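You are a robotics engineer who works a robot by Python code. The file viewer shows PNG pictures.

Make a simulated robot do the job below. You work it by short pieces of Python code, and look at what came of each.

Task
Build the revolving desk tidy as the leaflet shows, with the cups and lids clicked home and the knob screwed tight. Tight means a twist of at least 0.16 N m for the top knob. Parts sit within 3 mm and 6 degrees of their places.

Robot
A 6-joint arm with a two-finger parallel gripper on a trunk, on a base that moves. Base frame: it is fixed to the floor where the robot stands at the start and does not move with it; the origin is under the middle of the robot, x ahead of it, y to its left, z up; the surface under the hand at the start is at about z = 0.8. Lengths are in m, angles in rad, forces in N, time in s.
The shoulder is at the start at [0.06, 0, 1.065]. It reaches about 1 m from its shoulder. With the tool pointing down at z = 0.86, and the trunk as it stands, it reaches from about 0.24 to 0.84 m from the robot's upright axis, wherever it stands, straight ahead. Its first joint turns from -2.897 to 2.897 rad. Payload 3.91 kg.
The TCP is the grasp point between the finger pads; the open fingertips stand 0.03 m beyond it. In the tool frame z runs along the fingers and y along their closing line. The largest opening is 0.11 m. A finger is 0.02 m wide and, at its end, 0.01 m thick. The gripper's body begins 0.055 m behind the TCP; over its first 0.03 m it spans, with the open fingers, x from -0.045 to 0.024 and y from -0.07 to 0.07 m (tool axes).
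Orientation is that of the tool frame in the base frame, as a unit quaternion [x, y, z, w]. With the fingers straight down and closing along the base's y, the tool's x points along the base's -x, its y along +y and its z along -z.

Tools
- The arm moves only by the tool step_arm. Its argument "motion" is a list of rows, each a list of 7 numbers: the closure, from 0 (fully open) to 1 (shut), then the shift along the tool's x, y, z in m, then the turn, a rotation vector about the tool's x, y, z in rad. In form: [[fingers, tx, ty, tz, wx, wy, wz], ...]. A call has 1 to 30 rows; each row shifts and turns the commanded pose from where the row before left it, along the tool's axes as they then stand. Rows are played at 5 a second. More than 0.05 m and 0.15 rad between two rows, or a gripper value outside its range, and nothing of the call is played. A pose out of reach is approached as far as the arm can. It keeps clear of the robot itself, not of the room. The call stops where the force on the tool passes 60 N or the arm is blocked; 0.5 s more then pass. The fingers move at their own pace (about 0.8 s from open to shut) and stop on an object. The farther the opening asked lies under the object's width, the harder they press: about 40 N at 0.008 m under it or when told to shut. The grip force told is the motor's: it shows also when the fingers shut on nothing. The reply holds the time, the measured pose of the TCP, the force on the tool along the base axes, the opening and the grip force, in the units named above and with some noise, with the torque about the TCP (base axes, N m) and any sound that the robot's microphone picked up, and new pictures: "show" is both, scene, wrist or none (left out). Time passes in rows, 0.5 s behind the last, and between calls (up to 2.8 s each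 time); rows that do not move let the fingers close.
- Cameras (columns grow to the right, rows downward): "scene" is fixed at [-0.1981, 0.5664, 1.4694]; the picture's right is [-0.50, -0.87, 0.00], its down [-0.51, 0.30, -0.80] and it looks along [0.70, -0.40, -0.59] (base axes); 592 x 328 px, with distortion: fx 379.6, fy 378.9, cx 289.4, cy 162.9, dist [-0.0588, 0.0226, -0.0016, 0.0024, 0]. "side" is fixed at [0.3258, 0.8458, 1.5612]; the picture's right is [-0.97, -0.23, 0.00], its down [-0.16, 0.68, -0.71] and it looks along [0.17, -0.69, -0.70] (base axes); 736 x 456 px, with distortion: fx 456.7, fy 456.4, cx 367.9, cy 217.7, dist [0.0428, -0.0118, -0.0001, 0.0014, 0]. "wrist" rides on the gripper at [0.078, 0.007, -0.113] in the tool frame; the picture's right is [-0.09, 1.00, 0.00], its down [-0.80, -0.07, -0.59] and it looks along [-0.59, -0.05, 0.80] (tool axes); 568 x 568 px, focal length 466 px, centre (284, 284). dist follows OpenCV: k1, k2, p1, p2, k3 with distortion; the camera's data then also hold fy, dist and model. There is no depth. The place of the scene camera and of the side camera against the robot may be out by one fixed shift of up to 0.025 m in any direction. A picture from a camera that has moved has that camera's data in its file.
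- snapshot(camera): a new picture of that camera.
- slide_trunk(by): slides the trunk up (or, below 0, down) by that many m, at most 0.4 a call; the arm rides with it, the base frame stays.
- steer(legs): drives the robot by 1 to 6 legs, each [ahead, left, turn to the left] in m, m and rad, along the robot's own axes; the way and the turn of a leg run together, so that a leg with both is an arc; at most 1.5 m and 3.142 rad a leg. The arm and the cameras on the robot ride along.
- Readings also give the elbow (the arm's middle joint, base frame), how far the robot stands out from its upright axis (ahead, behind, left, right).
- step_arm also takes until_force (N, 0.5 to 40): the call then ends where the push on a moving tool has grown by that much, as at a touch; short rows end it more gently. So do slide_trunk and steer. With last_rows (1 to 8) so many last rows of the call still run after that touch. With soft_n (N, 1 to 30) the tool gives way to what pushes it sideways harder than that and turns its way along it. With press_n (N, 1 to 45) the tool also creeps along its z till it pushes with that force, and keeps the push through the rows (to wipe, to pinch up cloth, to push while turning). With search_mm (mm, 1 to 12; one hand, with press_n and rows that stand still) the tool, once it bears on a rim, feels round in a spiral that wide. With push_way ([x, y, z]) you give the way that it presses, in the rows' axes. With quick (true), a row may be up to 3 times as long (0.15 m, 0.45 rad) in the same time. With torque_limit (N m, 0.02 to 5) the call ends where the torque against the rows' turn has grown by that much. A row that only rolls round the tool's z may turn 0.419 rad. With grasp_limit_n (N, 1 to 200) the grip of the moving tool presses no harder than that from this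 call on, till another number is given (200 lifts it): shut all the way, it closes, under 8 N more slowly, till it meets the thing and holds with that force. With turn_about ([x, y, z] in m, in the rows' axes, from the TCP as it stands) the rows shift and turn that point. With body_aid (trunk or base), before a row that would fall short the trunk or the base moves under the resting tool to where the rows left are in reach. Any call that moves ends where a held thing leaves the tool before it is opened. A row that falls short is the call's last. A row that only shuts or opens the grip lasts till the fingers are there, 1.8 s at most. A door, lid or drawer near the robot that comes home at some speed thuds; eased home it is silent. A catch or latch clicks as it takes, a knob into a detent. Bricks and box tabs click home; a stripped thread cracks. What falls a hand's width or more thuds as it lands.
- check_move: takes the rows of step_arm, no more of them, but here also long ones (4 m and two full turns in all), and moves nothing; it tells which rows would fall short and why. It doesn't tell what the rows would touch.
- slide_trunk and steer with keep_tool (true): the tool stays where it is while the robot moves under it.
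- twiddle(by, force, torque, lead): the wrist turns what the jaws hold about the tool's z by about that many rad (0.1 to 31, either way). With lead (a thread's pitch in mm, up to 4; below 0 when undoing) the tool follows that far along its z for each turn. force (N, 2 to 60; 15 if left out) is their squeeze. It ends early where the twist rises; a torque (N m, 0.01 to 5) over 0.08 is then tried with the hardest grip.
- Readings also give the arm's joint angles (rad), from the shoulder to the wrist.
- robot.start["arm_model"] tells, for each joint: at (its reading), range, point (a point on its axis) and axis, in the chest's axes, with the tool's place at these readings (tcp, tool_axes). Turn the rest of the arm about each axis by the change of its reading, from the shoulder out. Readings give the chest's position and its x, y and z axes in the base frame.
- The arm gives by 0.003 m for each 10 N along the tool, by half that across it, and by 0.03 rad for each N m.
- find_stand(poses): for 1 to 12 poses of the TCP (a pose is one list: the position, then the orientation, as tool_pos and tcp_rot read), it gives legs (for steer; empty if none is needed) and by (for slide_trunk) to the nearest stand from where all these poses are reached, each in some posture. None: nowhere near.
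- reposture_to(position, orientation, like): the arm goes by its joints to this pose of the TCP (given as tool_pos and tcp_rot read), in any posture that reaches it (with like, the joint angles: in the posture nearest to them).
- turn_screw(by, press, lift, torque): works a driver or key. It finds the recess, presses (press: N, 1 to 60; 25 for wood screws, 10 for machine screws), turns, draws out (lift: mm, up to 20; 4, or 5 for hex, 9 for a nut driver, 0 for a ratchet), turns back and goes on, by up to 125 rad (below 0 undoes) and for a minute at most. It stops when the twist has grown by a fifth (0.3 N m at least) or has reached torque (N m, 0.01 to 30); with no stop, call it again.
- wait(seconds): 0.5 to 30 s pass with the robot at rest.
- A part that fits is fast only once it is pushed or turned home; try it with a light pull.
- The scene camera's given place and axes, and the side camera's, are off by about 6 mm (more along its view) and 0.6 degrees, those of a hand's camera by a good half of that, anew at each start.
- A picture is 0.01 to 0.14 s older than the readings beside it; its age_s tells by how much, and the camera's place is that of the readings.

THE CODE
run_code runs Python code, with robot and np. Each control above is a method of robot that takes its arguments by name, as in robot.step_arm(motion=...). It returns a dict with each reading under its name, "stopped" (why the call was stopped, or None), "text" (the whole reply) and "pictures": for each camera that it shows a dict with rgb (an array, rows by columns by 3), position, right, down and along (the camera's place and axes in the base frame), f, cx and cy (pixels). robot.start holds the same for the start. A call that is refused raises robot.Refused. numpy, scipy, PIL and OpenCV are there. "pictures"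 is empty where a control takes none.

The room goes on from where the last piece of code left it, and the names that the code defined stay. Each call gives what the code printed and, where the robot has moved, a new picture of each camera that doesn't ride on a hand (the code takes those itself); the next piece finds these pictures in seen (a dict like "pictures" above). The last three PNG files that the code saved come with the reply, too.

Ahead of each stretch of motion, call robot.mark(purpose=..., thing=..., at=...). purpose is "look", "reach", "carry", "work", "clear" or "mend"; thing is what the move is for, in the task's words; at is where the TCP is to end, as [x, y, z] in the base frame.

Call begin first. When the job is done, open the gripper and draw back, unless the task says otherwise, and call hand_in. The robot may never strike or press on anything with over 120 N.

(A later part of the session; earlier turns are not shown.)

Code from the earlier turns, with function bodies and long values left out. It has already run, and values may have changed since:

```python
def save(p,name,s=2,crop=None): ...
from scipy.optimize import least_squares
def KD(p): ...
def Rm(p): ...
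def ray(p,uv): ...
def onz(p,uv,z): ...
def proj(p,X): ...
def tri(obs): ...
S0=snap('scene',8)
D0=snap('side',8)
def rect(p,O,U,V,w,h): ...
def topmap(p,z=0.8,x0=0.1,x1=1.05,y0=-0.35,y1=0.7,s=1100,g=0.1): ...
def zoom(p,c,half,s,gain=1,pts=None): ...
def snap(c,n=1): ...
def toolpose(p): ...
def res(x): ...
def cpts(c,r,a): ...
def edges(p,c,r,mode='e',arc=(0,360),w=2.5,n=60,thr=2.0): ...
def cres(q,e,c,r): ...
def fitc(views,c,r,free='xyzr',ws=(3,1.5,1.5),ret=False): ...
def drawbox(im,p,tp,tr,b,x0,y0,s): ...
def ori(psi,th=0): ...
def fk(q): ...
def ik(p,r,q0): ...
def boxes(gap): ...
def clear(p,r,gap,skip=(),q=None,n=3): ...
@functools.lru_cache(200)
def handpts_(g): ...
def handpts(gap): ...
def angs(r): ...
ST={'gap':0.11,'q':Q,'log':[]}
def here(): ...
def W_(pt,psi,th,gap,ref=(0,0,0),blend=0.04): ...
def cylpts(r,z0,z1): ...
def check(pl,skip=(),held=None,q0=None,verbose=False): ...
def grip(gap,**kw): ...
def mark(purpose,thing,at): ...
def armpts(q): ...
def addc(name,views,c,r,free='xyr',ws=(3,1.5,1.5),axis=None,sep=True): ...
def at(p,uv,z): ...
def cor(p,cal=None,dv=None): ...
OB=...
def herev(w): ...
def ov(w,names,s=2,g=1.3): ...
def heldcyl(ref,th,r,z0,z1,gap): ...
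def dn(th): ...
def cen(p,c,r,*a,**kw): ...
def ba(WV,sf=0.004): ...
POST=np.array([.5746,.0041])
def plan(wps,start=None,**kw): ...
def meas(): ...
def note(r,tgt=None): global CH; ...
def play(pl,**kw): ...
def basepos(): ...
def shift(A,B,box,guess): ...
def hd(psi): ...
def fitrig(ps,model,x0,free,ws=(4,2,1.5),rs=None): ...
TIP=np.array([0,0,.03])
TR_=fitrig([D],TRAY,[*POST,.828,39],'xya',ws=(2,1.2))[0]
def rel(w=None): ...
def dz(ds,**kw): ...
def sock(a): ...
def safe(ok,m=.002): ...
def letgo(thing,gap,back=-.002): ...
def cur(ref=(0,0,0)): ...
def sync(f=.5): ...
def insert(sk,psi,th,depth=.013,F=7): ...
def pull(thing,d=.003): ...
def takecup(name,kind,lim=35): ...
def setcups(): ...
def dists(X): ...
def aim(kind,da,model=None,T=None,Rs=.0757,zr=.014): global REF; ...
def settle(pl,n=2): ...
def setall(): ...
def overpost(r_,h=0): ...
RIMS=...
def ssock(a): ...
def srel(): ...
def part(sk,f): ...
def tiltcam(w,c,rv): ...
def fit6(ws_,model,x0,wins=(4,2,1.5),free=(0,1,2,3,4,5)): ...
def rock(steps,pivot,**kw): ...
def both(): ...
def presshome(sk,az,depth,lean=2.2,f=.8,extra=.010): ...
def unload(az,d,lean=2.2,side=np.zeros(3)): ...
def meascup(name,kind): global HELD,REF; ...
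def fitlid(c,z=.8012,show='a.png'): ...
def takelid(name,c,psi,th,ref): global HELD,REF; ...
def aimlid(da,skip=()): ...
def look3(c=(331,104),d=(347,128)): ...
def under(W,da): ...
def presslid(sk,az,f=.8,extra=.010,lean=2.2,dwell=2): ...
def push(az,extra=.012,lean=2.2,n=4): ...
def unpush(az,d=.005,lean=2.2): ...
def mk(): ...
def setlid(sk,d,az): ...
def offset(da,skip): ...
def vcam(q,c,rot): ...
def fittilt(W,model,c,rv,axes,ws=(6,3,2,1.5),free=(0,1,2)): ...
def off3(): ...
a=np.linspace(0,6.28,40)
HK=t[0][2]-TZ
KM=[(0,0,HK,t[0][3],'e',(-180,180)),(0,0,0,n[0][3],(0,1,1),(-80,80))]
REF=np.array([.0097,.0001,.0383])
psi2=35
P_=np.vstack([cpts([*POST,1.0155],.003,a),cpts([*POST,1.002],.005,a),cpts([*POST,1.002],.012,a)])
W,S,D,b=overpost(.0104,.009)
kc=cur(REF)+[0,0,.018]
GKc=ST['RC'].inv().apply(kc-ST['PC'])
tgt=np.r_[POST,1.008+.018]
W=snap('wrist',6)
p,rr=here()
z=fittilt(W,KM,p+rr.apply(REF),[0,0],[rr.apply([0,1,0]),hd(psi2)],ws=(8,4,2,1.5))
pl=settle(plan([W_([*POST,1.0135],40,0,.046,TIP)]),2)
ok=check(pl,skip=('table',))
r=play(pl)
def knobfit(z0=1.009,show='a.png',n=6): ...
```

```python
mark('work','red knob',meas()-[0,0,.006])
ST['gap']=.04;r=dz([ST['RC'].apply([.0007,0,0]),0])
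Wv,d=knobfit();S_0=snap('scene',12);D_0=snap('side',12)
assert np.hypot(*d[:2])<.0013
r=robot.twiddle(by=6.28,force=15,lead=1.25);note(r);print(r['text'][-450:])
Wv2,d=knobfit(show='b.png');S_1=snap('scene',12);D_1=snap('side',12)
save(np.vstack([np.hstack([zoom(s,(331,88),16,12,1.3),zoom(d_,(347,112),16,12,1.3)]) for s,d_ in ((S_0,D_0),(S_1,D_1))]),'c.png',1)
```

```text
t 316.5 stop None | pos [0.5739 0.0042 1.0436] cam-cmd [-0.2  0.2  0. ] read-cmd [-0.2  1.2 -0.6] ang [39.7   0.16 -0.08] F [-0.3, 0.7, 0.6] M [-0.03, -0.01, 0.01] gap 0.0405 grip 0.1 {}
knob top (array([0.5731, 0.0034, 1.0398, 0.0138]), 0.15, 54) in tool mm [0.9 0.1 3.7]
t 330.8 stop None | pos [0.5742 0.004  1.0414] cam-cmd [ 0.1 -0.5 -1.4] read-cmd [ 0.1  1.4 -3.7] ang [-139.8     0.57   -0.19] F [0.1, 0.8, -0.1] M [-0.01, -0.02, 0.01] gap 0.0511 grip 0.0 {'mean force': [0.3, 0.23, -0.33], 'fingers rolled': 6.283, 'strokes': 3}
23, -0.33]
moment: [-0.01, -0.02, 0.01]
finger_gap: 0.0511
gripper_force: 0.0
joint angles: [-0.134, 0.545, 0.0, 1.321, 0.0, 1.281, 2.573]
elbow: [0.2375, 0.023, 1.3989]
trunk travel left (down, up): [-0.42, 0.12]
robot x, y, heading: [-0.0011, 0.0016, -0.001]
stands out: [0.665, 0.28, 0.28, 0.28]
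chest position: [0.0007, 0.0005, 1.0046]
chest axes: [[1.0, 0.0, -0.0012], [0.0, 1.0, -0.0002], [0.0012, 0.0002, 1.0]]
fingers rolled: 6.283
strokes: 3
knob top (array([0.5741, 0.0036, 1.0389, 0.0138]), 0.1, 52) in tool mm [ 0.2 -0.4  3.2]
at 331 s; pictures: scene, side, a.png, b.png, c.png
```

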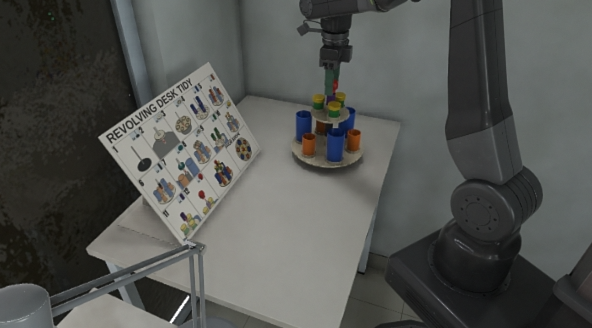

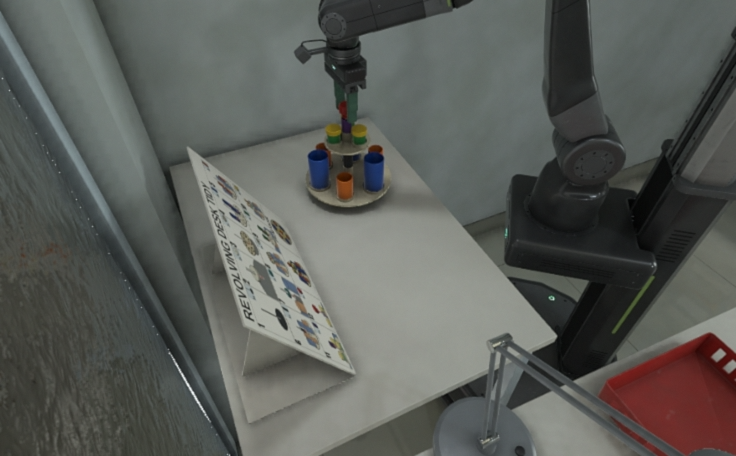

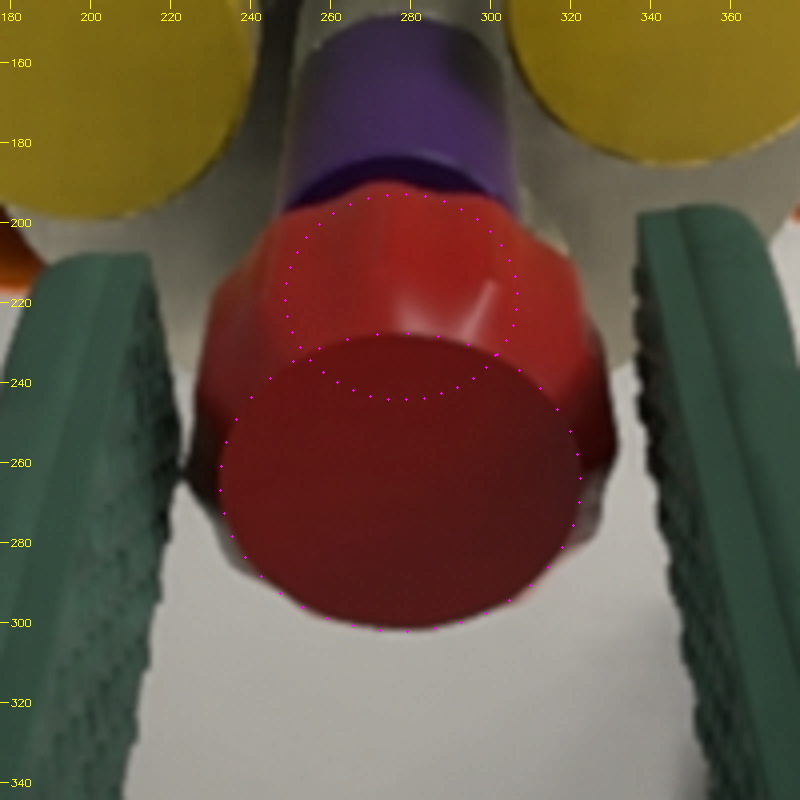

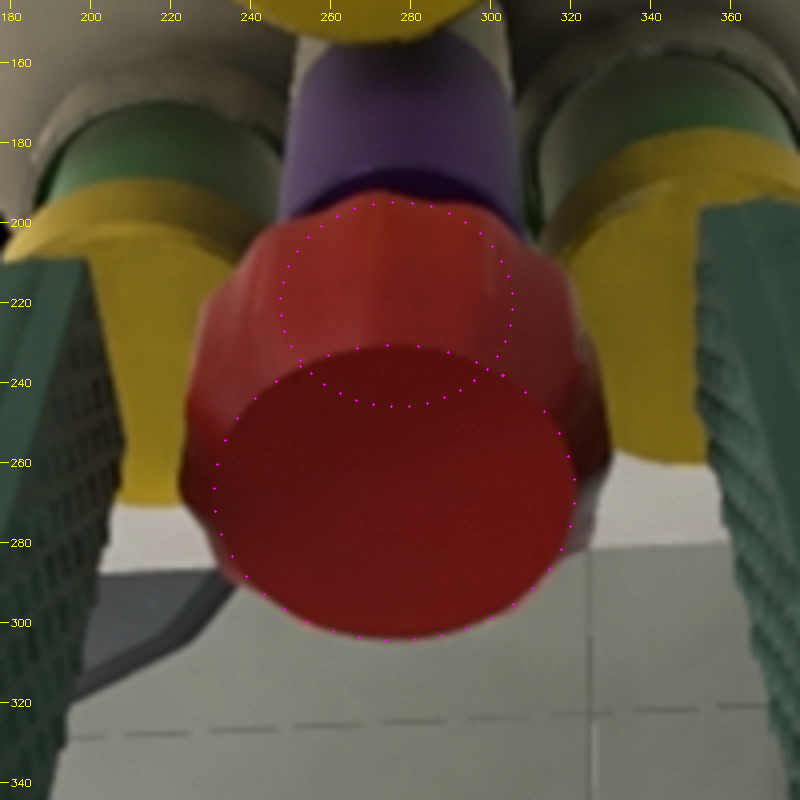

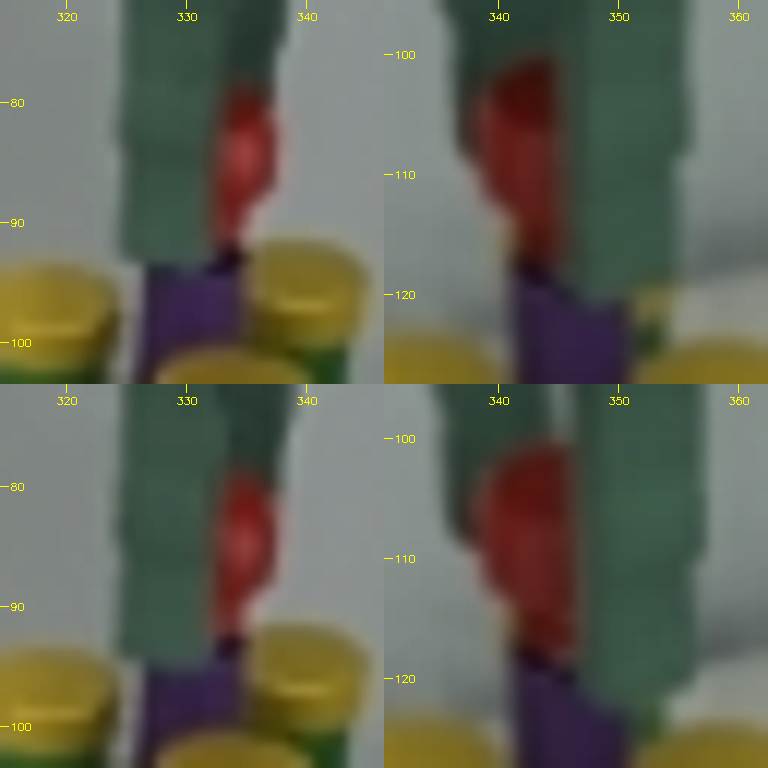

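```python
def redprof(P,box):
    x0,y0,x1,y1=box;im=P['rgb'].astype(float)[y0:y1,x0:x1];v=((im[...,0]-im[...,1])/(im[...,0]+im[...,1]+10)).mean(1);return v
from scipy.interpolate import CubicSpline
def vshift(A,B,box):
    u,v=redprof(A,box),redprof(B,box);y=np.arange(len(u));cs=CubicSpline(y,v)
    return least_squares(lambda s:(cs(y+s[0])*s[1]+s[2]-u)[1:-3],[0,1,0]).x
print(vshift(S_0,S_1,(334,72,337,94)),vshift(D_0,D_1,(339,95,344,112)),vshift(D_0,D_1,(341,110,345,124)))
print(shift(S_0,S_1,(334,81,340,90),(0,0)),shift(D_0,D_1,(339,108,344,116),(0,0)))
for P in (S_0,D_0):print(np.diff(proj(cor(P),np.array([[*POST,1.03],[*POST,1.029]])),axis=0))
print(shift(S_0,S_1,(292,115,365,168),(0,0)),shift(D_0,D_1,(305,150,392,210),(0,0)))
for w_ in (Wv,Wv2):
    k=fitc([(w_,'e',(-180,180))],[*POST,1.039],KM[0][3],'xyz',ws=(6,3,2,1.5))
    M_=[(.0338,an,0,.0177,(-1,-1,2.0),(110,250)) for an in (0,120,240)]
    print(k,fitc([(w_,'-',(-50,50))],[*k[0][:2],1.002],.0115,'z',ws=(4,2,1.5)))
```

```text
[ 0.3038  0.9801 -0.0015] [ 0.3641  1.034  -0.0095] [ 0.5131  1.0411 -0.0202]
[0.0249 0.5503 1.0169] [-0.0304  0.3311  0.9959]
[[-0.0239  0.3422]]
[[0.0131 0.4005]]
[-0.0003  0.001   0.9999] [-0.0075 -0.0072  0.9995]
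(array([0.5731, 0.0034, 1.0398, 0.0138]), 0.12, 55) (array([0.5731, 0.0034, 1.0025, 0.0115]), 0.1, 15)
Traceback (most recent call last):
  File "code139", line 14, in <module>
    print(k,fitc([(w_,'-',(-50,50))],[*k[0][:2],1.002],.0115,'z',ws=(4,2,1.5)))
            ~~~~^^^^^^^^^^^^^^^^^^^^^^^^^^^^^^^^^^^^^^^^^^^^^^^^^^^^^^^^^^^^^^
  File "code7", line 32, in fitc
    s=least_squares(f,x[idx],loss='cauchy',f_scale=0.4,x_scale=1e-3,diff_step=None);x[idx]=s.x
  File "code7", line 31, in f
    return np.concatenate([cres(q,e,z[:3],z[3]) for q,(p,e) in zip(Q,E)])
           ~~~~~~~~~~~~~~^^^^^^^^^^^^^^^^^^^^^^^^^^^^^^^^^^^^^^^^^^^^^^^^
ValueError: need at least one array to concatenate
at 331 s; pictures: none, as the robot has not moved
```

```python
mark('work','red knob',meas()-[0,0,.006])
r=robot.twiddle(by=31,force=15,torque=.23,lead=1.25);note(r);print(r['text'][-350:])
Wv3,d=knobfit(z0=1.003,show='b.png');S_2=snap('scene',12);D_2=snap('side',12)
save(np.vstack([np.hstack([zoom(s,(331,88),16,12,1.3),zoom(d_,(347,112),16,12,1.3)]) for s,d_ in ((S_0,D_0),(S_2,D_2))]),'c.png',1)
print(shift(S_0,S_2,(292,115,365,168),(0,0)),shift(D_0,D_2,(305,150,392,210),(0,0)))
```

```text
t 389.9 stop the twist at the wrist rose to the torque asked for | pos [0.5727 0.004  1.0398] cam-cmd [-1.5  0.9 -3.3] read-cmd [-1.2  0.1 -4.8] ang [-77.34   0.05  -0.15] F [0.6, -0.8, 0.8] M [-0.01, -0.01, 0.03] gap 0.051 grip 0.0 {'mean force': [0.34, 0.58, -0.58], 'fingers rolled': 18.239, 'strokes': 8}
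1.3995]
trunk travel left (down, up): [-0.42, 0.12]
robot x, y, heading: [-0.0011, 0.0016, -0.001]
stands out: [0.633, 0.28, 0.28, 0.28]
chest position: [0.0006, 0.0004, 1.0046]
chest axes: [[1.0, 0.0, -0.0011], [0.0, 1.0, -0.0001], [0.0011, 0.0001, 1.0]]
fingers rolled: 18.239
strokes: 8
stopped: the twist at the wrist rose to the torque asked for
knob top (array([0.5732, 0.0051, 1.0352, 0.0138]), 0.18, 53) in tool mm [0.4 0.7 5. ]
[0.0131 0.0101 0.9992] [ 0.006  -0.0056  0.9981]
at 390 s; pictures: scene, side, b.png, c.png
```

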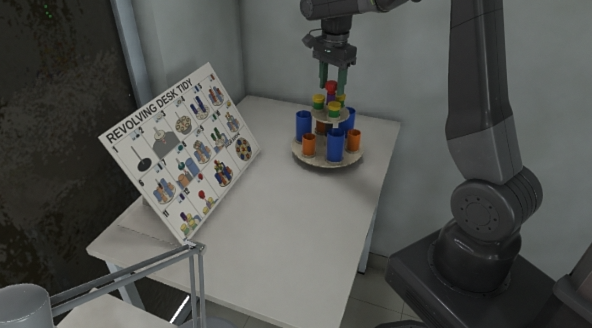

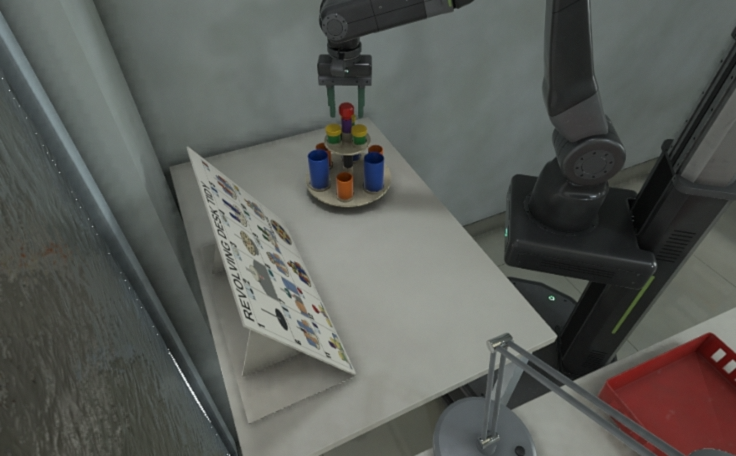

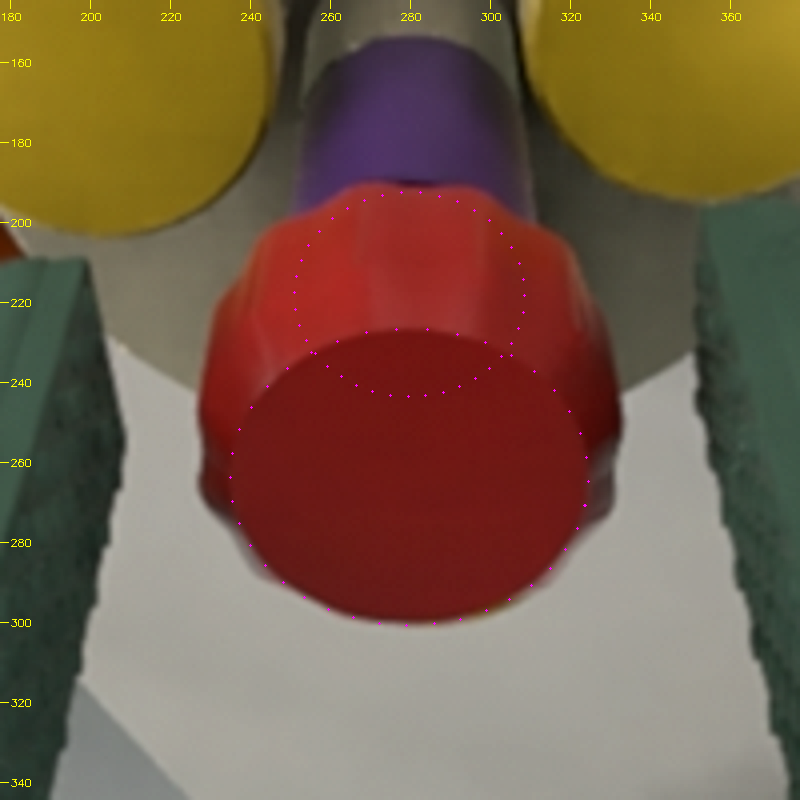

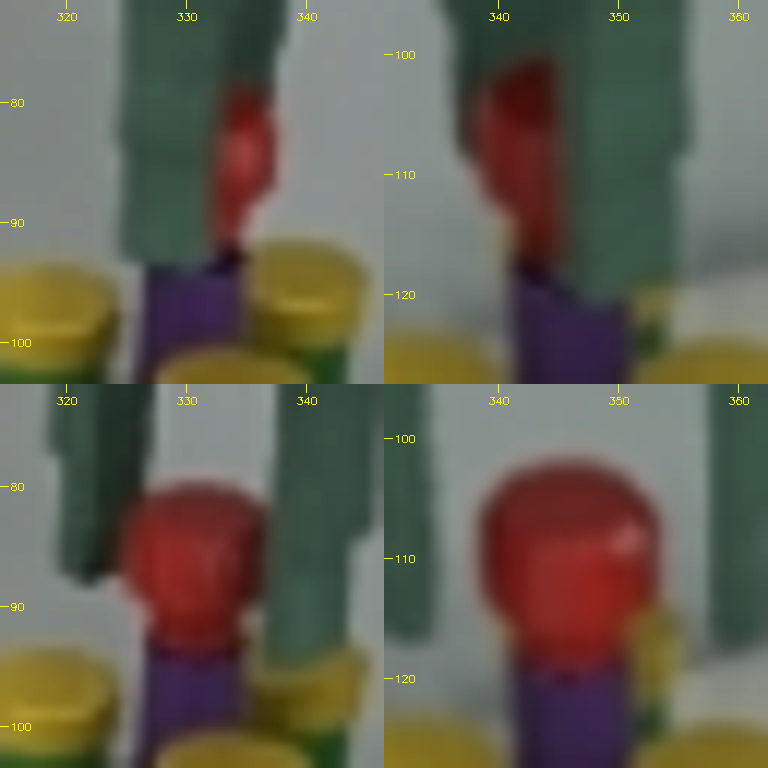

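```python
p,rr=here();ST['PC']=meas();ST['RC']=rr;ST['gap']=.051
t=cur(TIP)
pl=plan([W_(t+[0,0,.06],-77,0,.06,TIP,blend=.025),W_([.53,.004,1.115],-55,0,.07,TIP)])
OB['knob']=[*POST,.0168,1.004,1.035]
ok=check(pl,skip=('table',));safe(ok,.003)
mark('clear','red knob',pl['poses'][-1][0])
r=play(pl)
W=snap('wrist',8);S=snap('scene',16);D=snap('side',16)
save(zoom(W,(284,150),200,2.4,1.3),'a.png',1)
save(np.hstack([zoom(S,(329,122),52,6,1.3),zoom(D,(348,155),62.4,5,1.3)[:624]]) if False else zoom(S,(329,122),52,7,1.3),'b.png',1)
save(zoom(D,(348,155),62,6,1.3),'c.png',1)
print(RIMS,TR_)
print(fitrig([S,D],RIMS,TR_,'xya'))
```

```text
rows 7 ikerr 0.0000 maxdq 0.11 min|q6| 1.31 qend [-0.15  0.37  0.    1.27 -0.    1.5   1.11]
   [(0.0079, 'knob', 'fR', 0), (0.0209, 'post', 'fR', 0), (0.024, 'purple', 'fR', 0), (0.0354, 'green2', 'fR', 0), (0.0356, 'green1', 'fL', 0), (0.0398, 'green3', 'fR', 0)]
t 391.9 stop None | pos [0.53   0.0045 1.1441] cam-cmd [ 0.4 -0.  -0. ] read-cmd [-0.4  1.4 -2.6] ang [-55.32   0.34   0.02] F [0.6, 0.9, 0.0] M [0.01, 0.01, -0.01] gap 0.071 grip 0.0 {}
[(0.0757, 0, 0.0935, 0.0236, (1, 1, -1.0), (110, 250)), (0.0757, 120, 0.0935, 0.0236, (1, 1, -1.0), (110, 250)), (0.0757, 240, 0.0935, 0.0236, (1, 1, -1.0), (110, 250)), (0.0757, 60, 0.0646, 0.0186, (-1, 0.5, 1.0), (110, 250)), (0.0757, 180, 0.0646, 0.0186, (-1, 0.5, 1.0), (110, 250)), (0.0757, 300, 0.0646, 0.0186, (-1, 0.5, 1.0), (110, 250))] [ 0.5745  0.0046  0.8275 39.8     0.    ]
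(array([ 0.5746,  0.0063,  0.8275, 39.9034,  0.    ]), 0.21, 606)
at 392 s; pictures: scene, side, a.png, b.png, c.png
```

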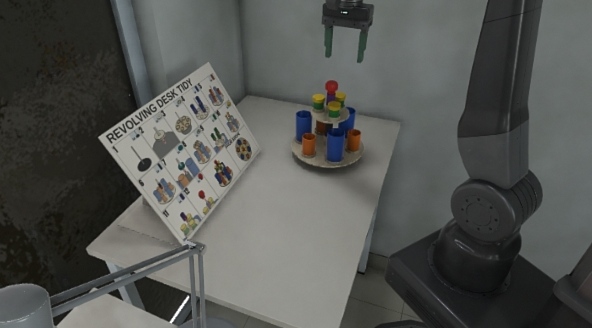

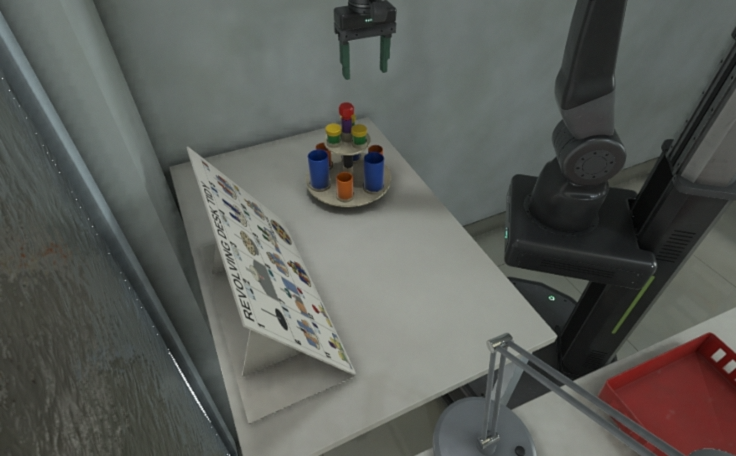

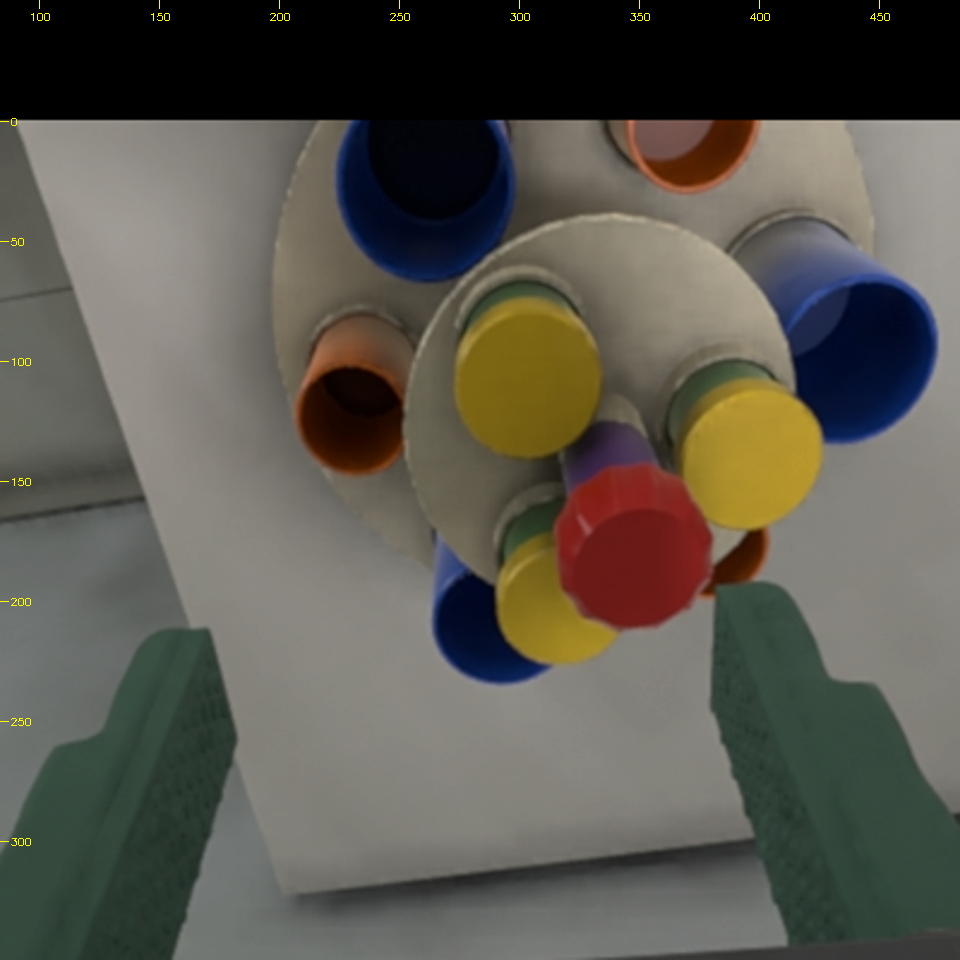

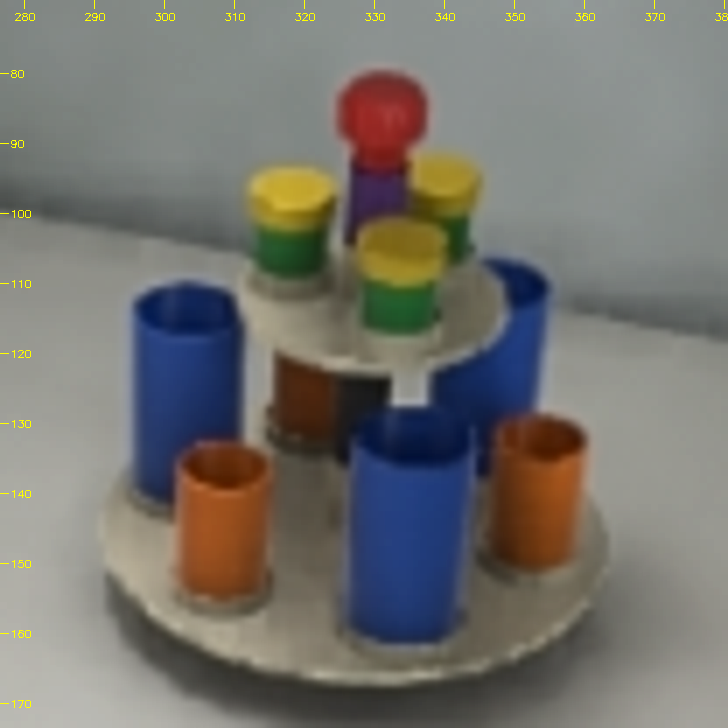

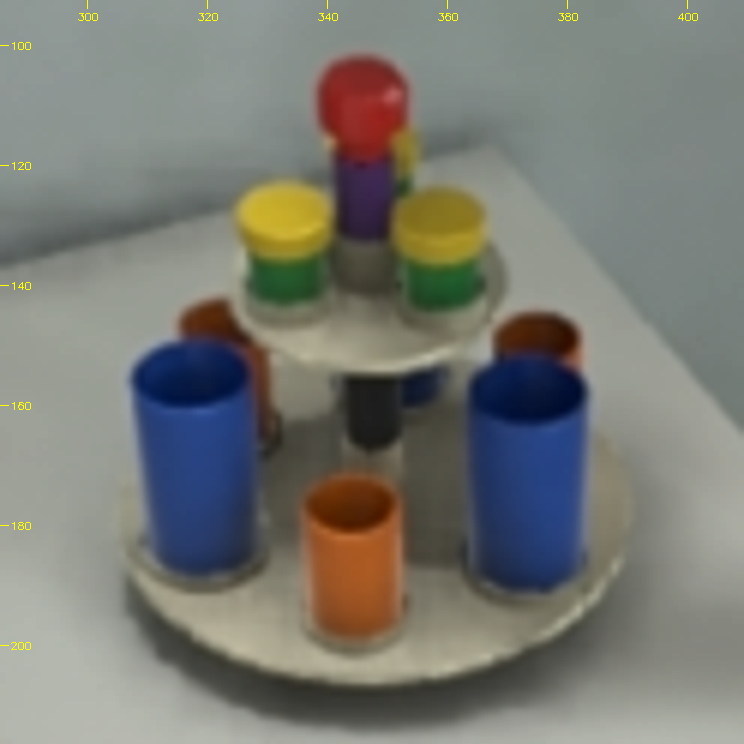

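```python
k=fitc([(W,'e',(-180,180))],[*POST,1.0345],KM[0][3],'xy',ws=(5,3,2));print('knob',k)
L=[]
for an in (0,120,240):
    c0=np.r_[POST,.986]+hd(40.2+an)*.0338
    f=fitc([(W,(-1,-1,2.),(95,265)),(S,(-1,-1,2.),(110,250)),(D,(-1,-1,2.),(110,250))],c0,.0172,'xyz',ws=(4,2,1.5));L.append(f[0][:3]);print(an,f)
L=np.array(L);m=L.mean(0);print('centre',m,'angles',np.degrees(np.arctan2(*(L-m)[:,[1,0]].T))%120,'radii',np.hypot(*(L-m)[:,:2].T))
print('large tray',fitrig([W],RIMS,TR_,'xya',ws=(6,3,2)))
print('leaflet shift px',shift(S0,S,(110,90,230,200),(0,0)),shift(D0,D,(200,200,320,340),(0,0)))
```

```text
knob (array([0.5738, 0.0028, 1.0345, 0.0138]), 0.33, 45)
0 (array([0.6012, 0.0247, 0.9838, 0.0172]), 0.19, 178)
120 (array([0.543 , 0.0125, 0.9834, 0.0172]), 0.2, 180)
240 (array([ 0.581 , -0.0328,  0.9847,  0.0172]), 0.25, 135)
centre [0.575  0.0015 0.984 ] angles [41.6    40.9606 39.8784] radii [0.0349 0.0339 0.0348]
large tray (array([ 0.5748,  0.0028,  0.8275, 39.5105,  0.    ]), 0.31, 312)
leaflet shift px [ 0.0004 -0.0003  0.9922] [0.0024 0.0035 0.9915]
at 392 s; pictures: none, as the robot has not moved
```

Request:
hand_in()

```text
Handed in.
```

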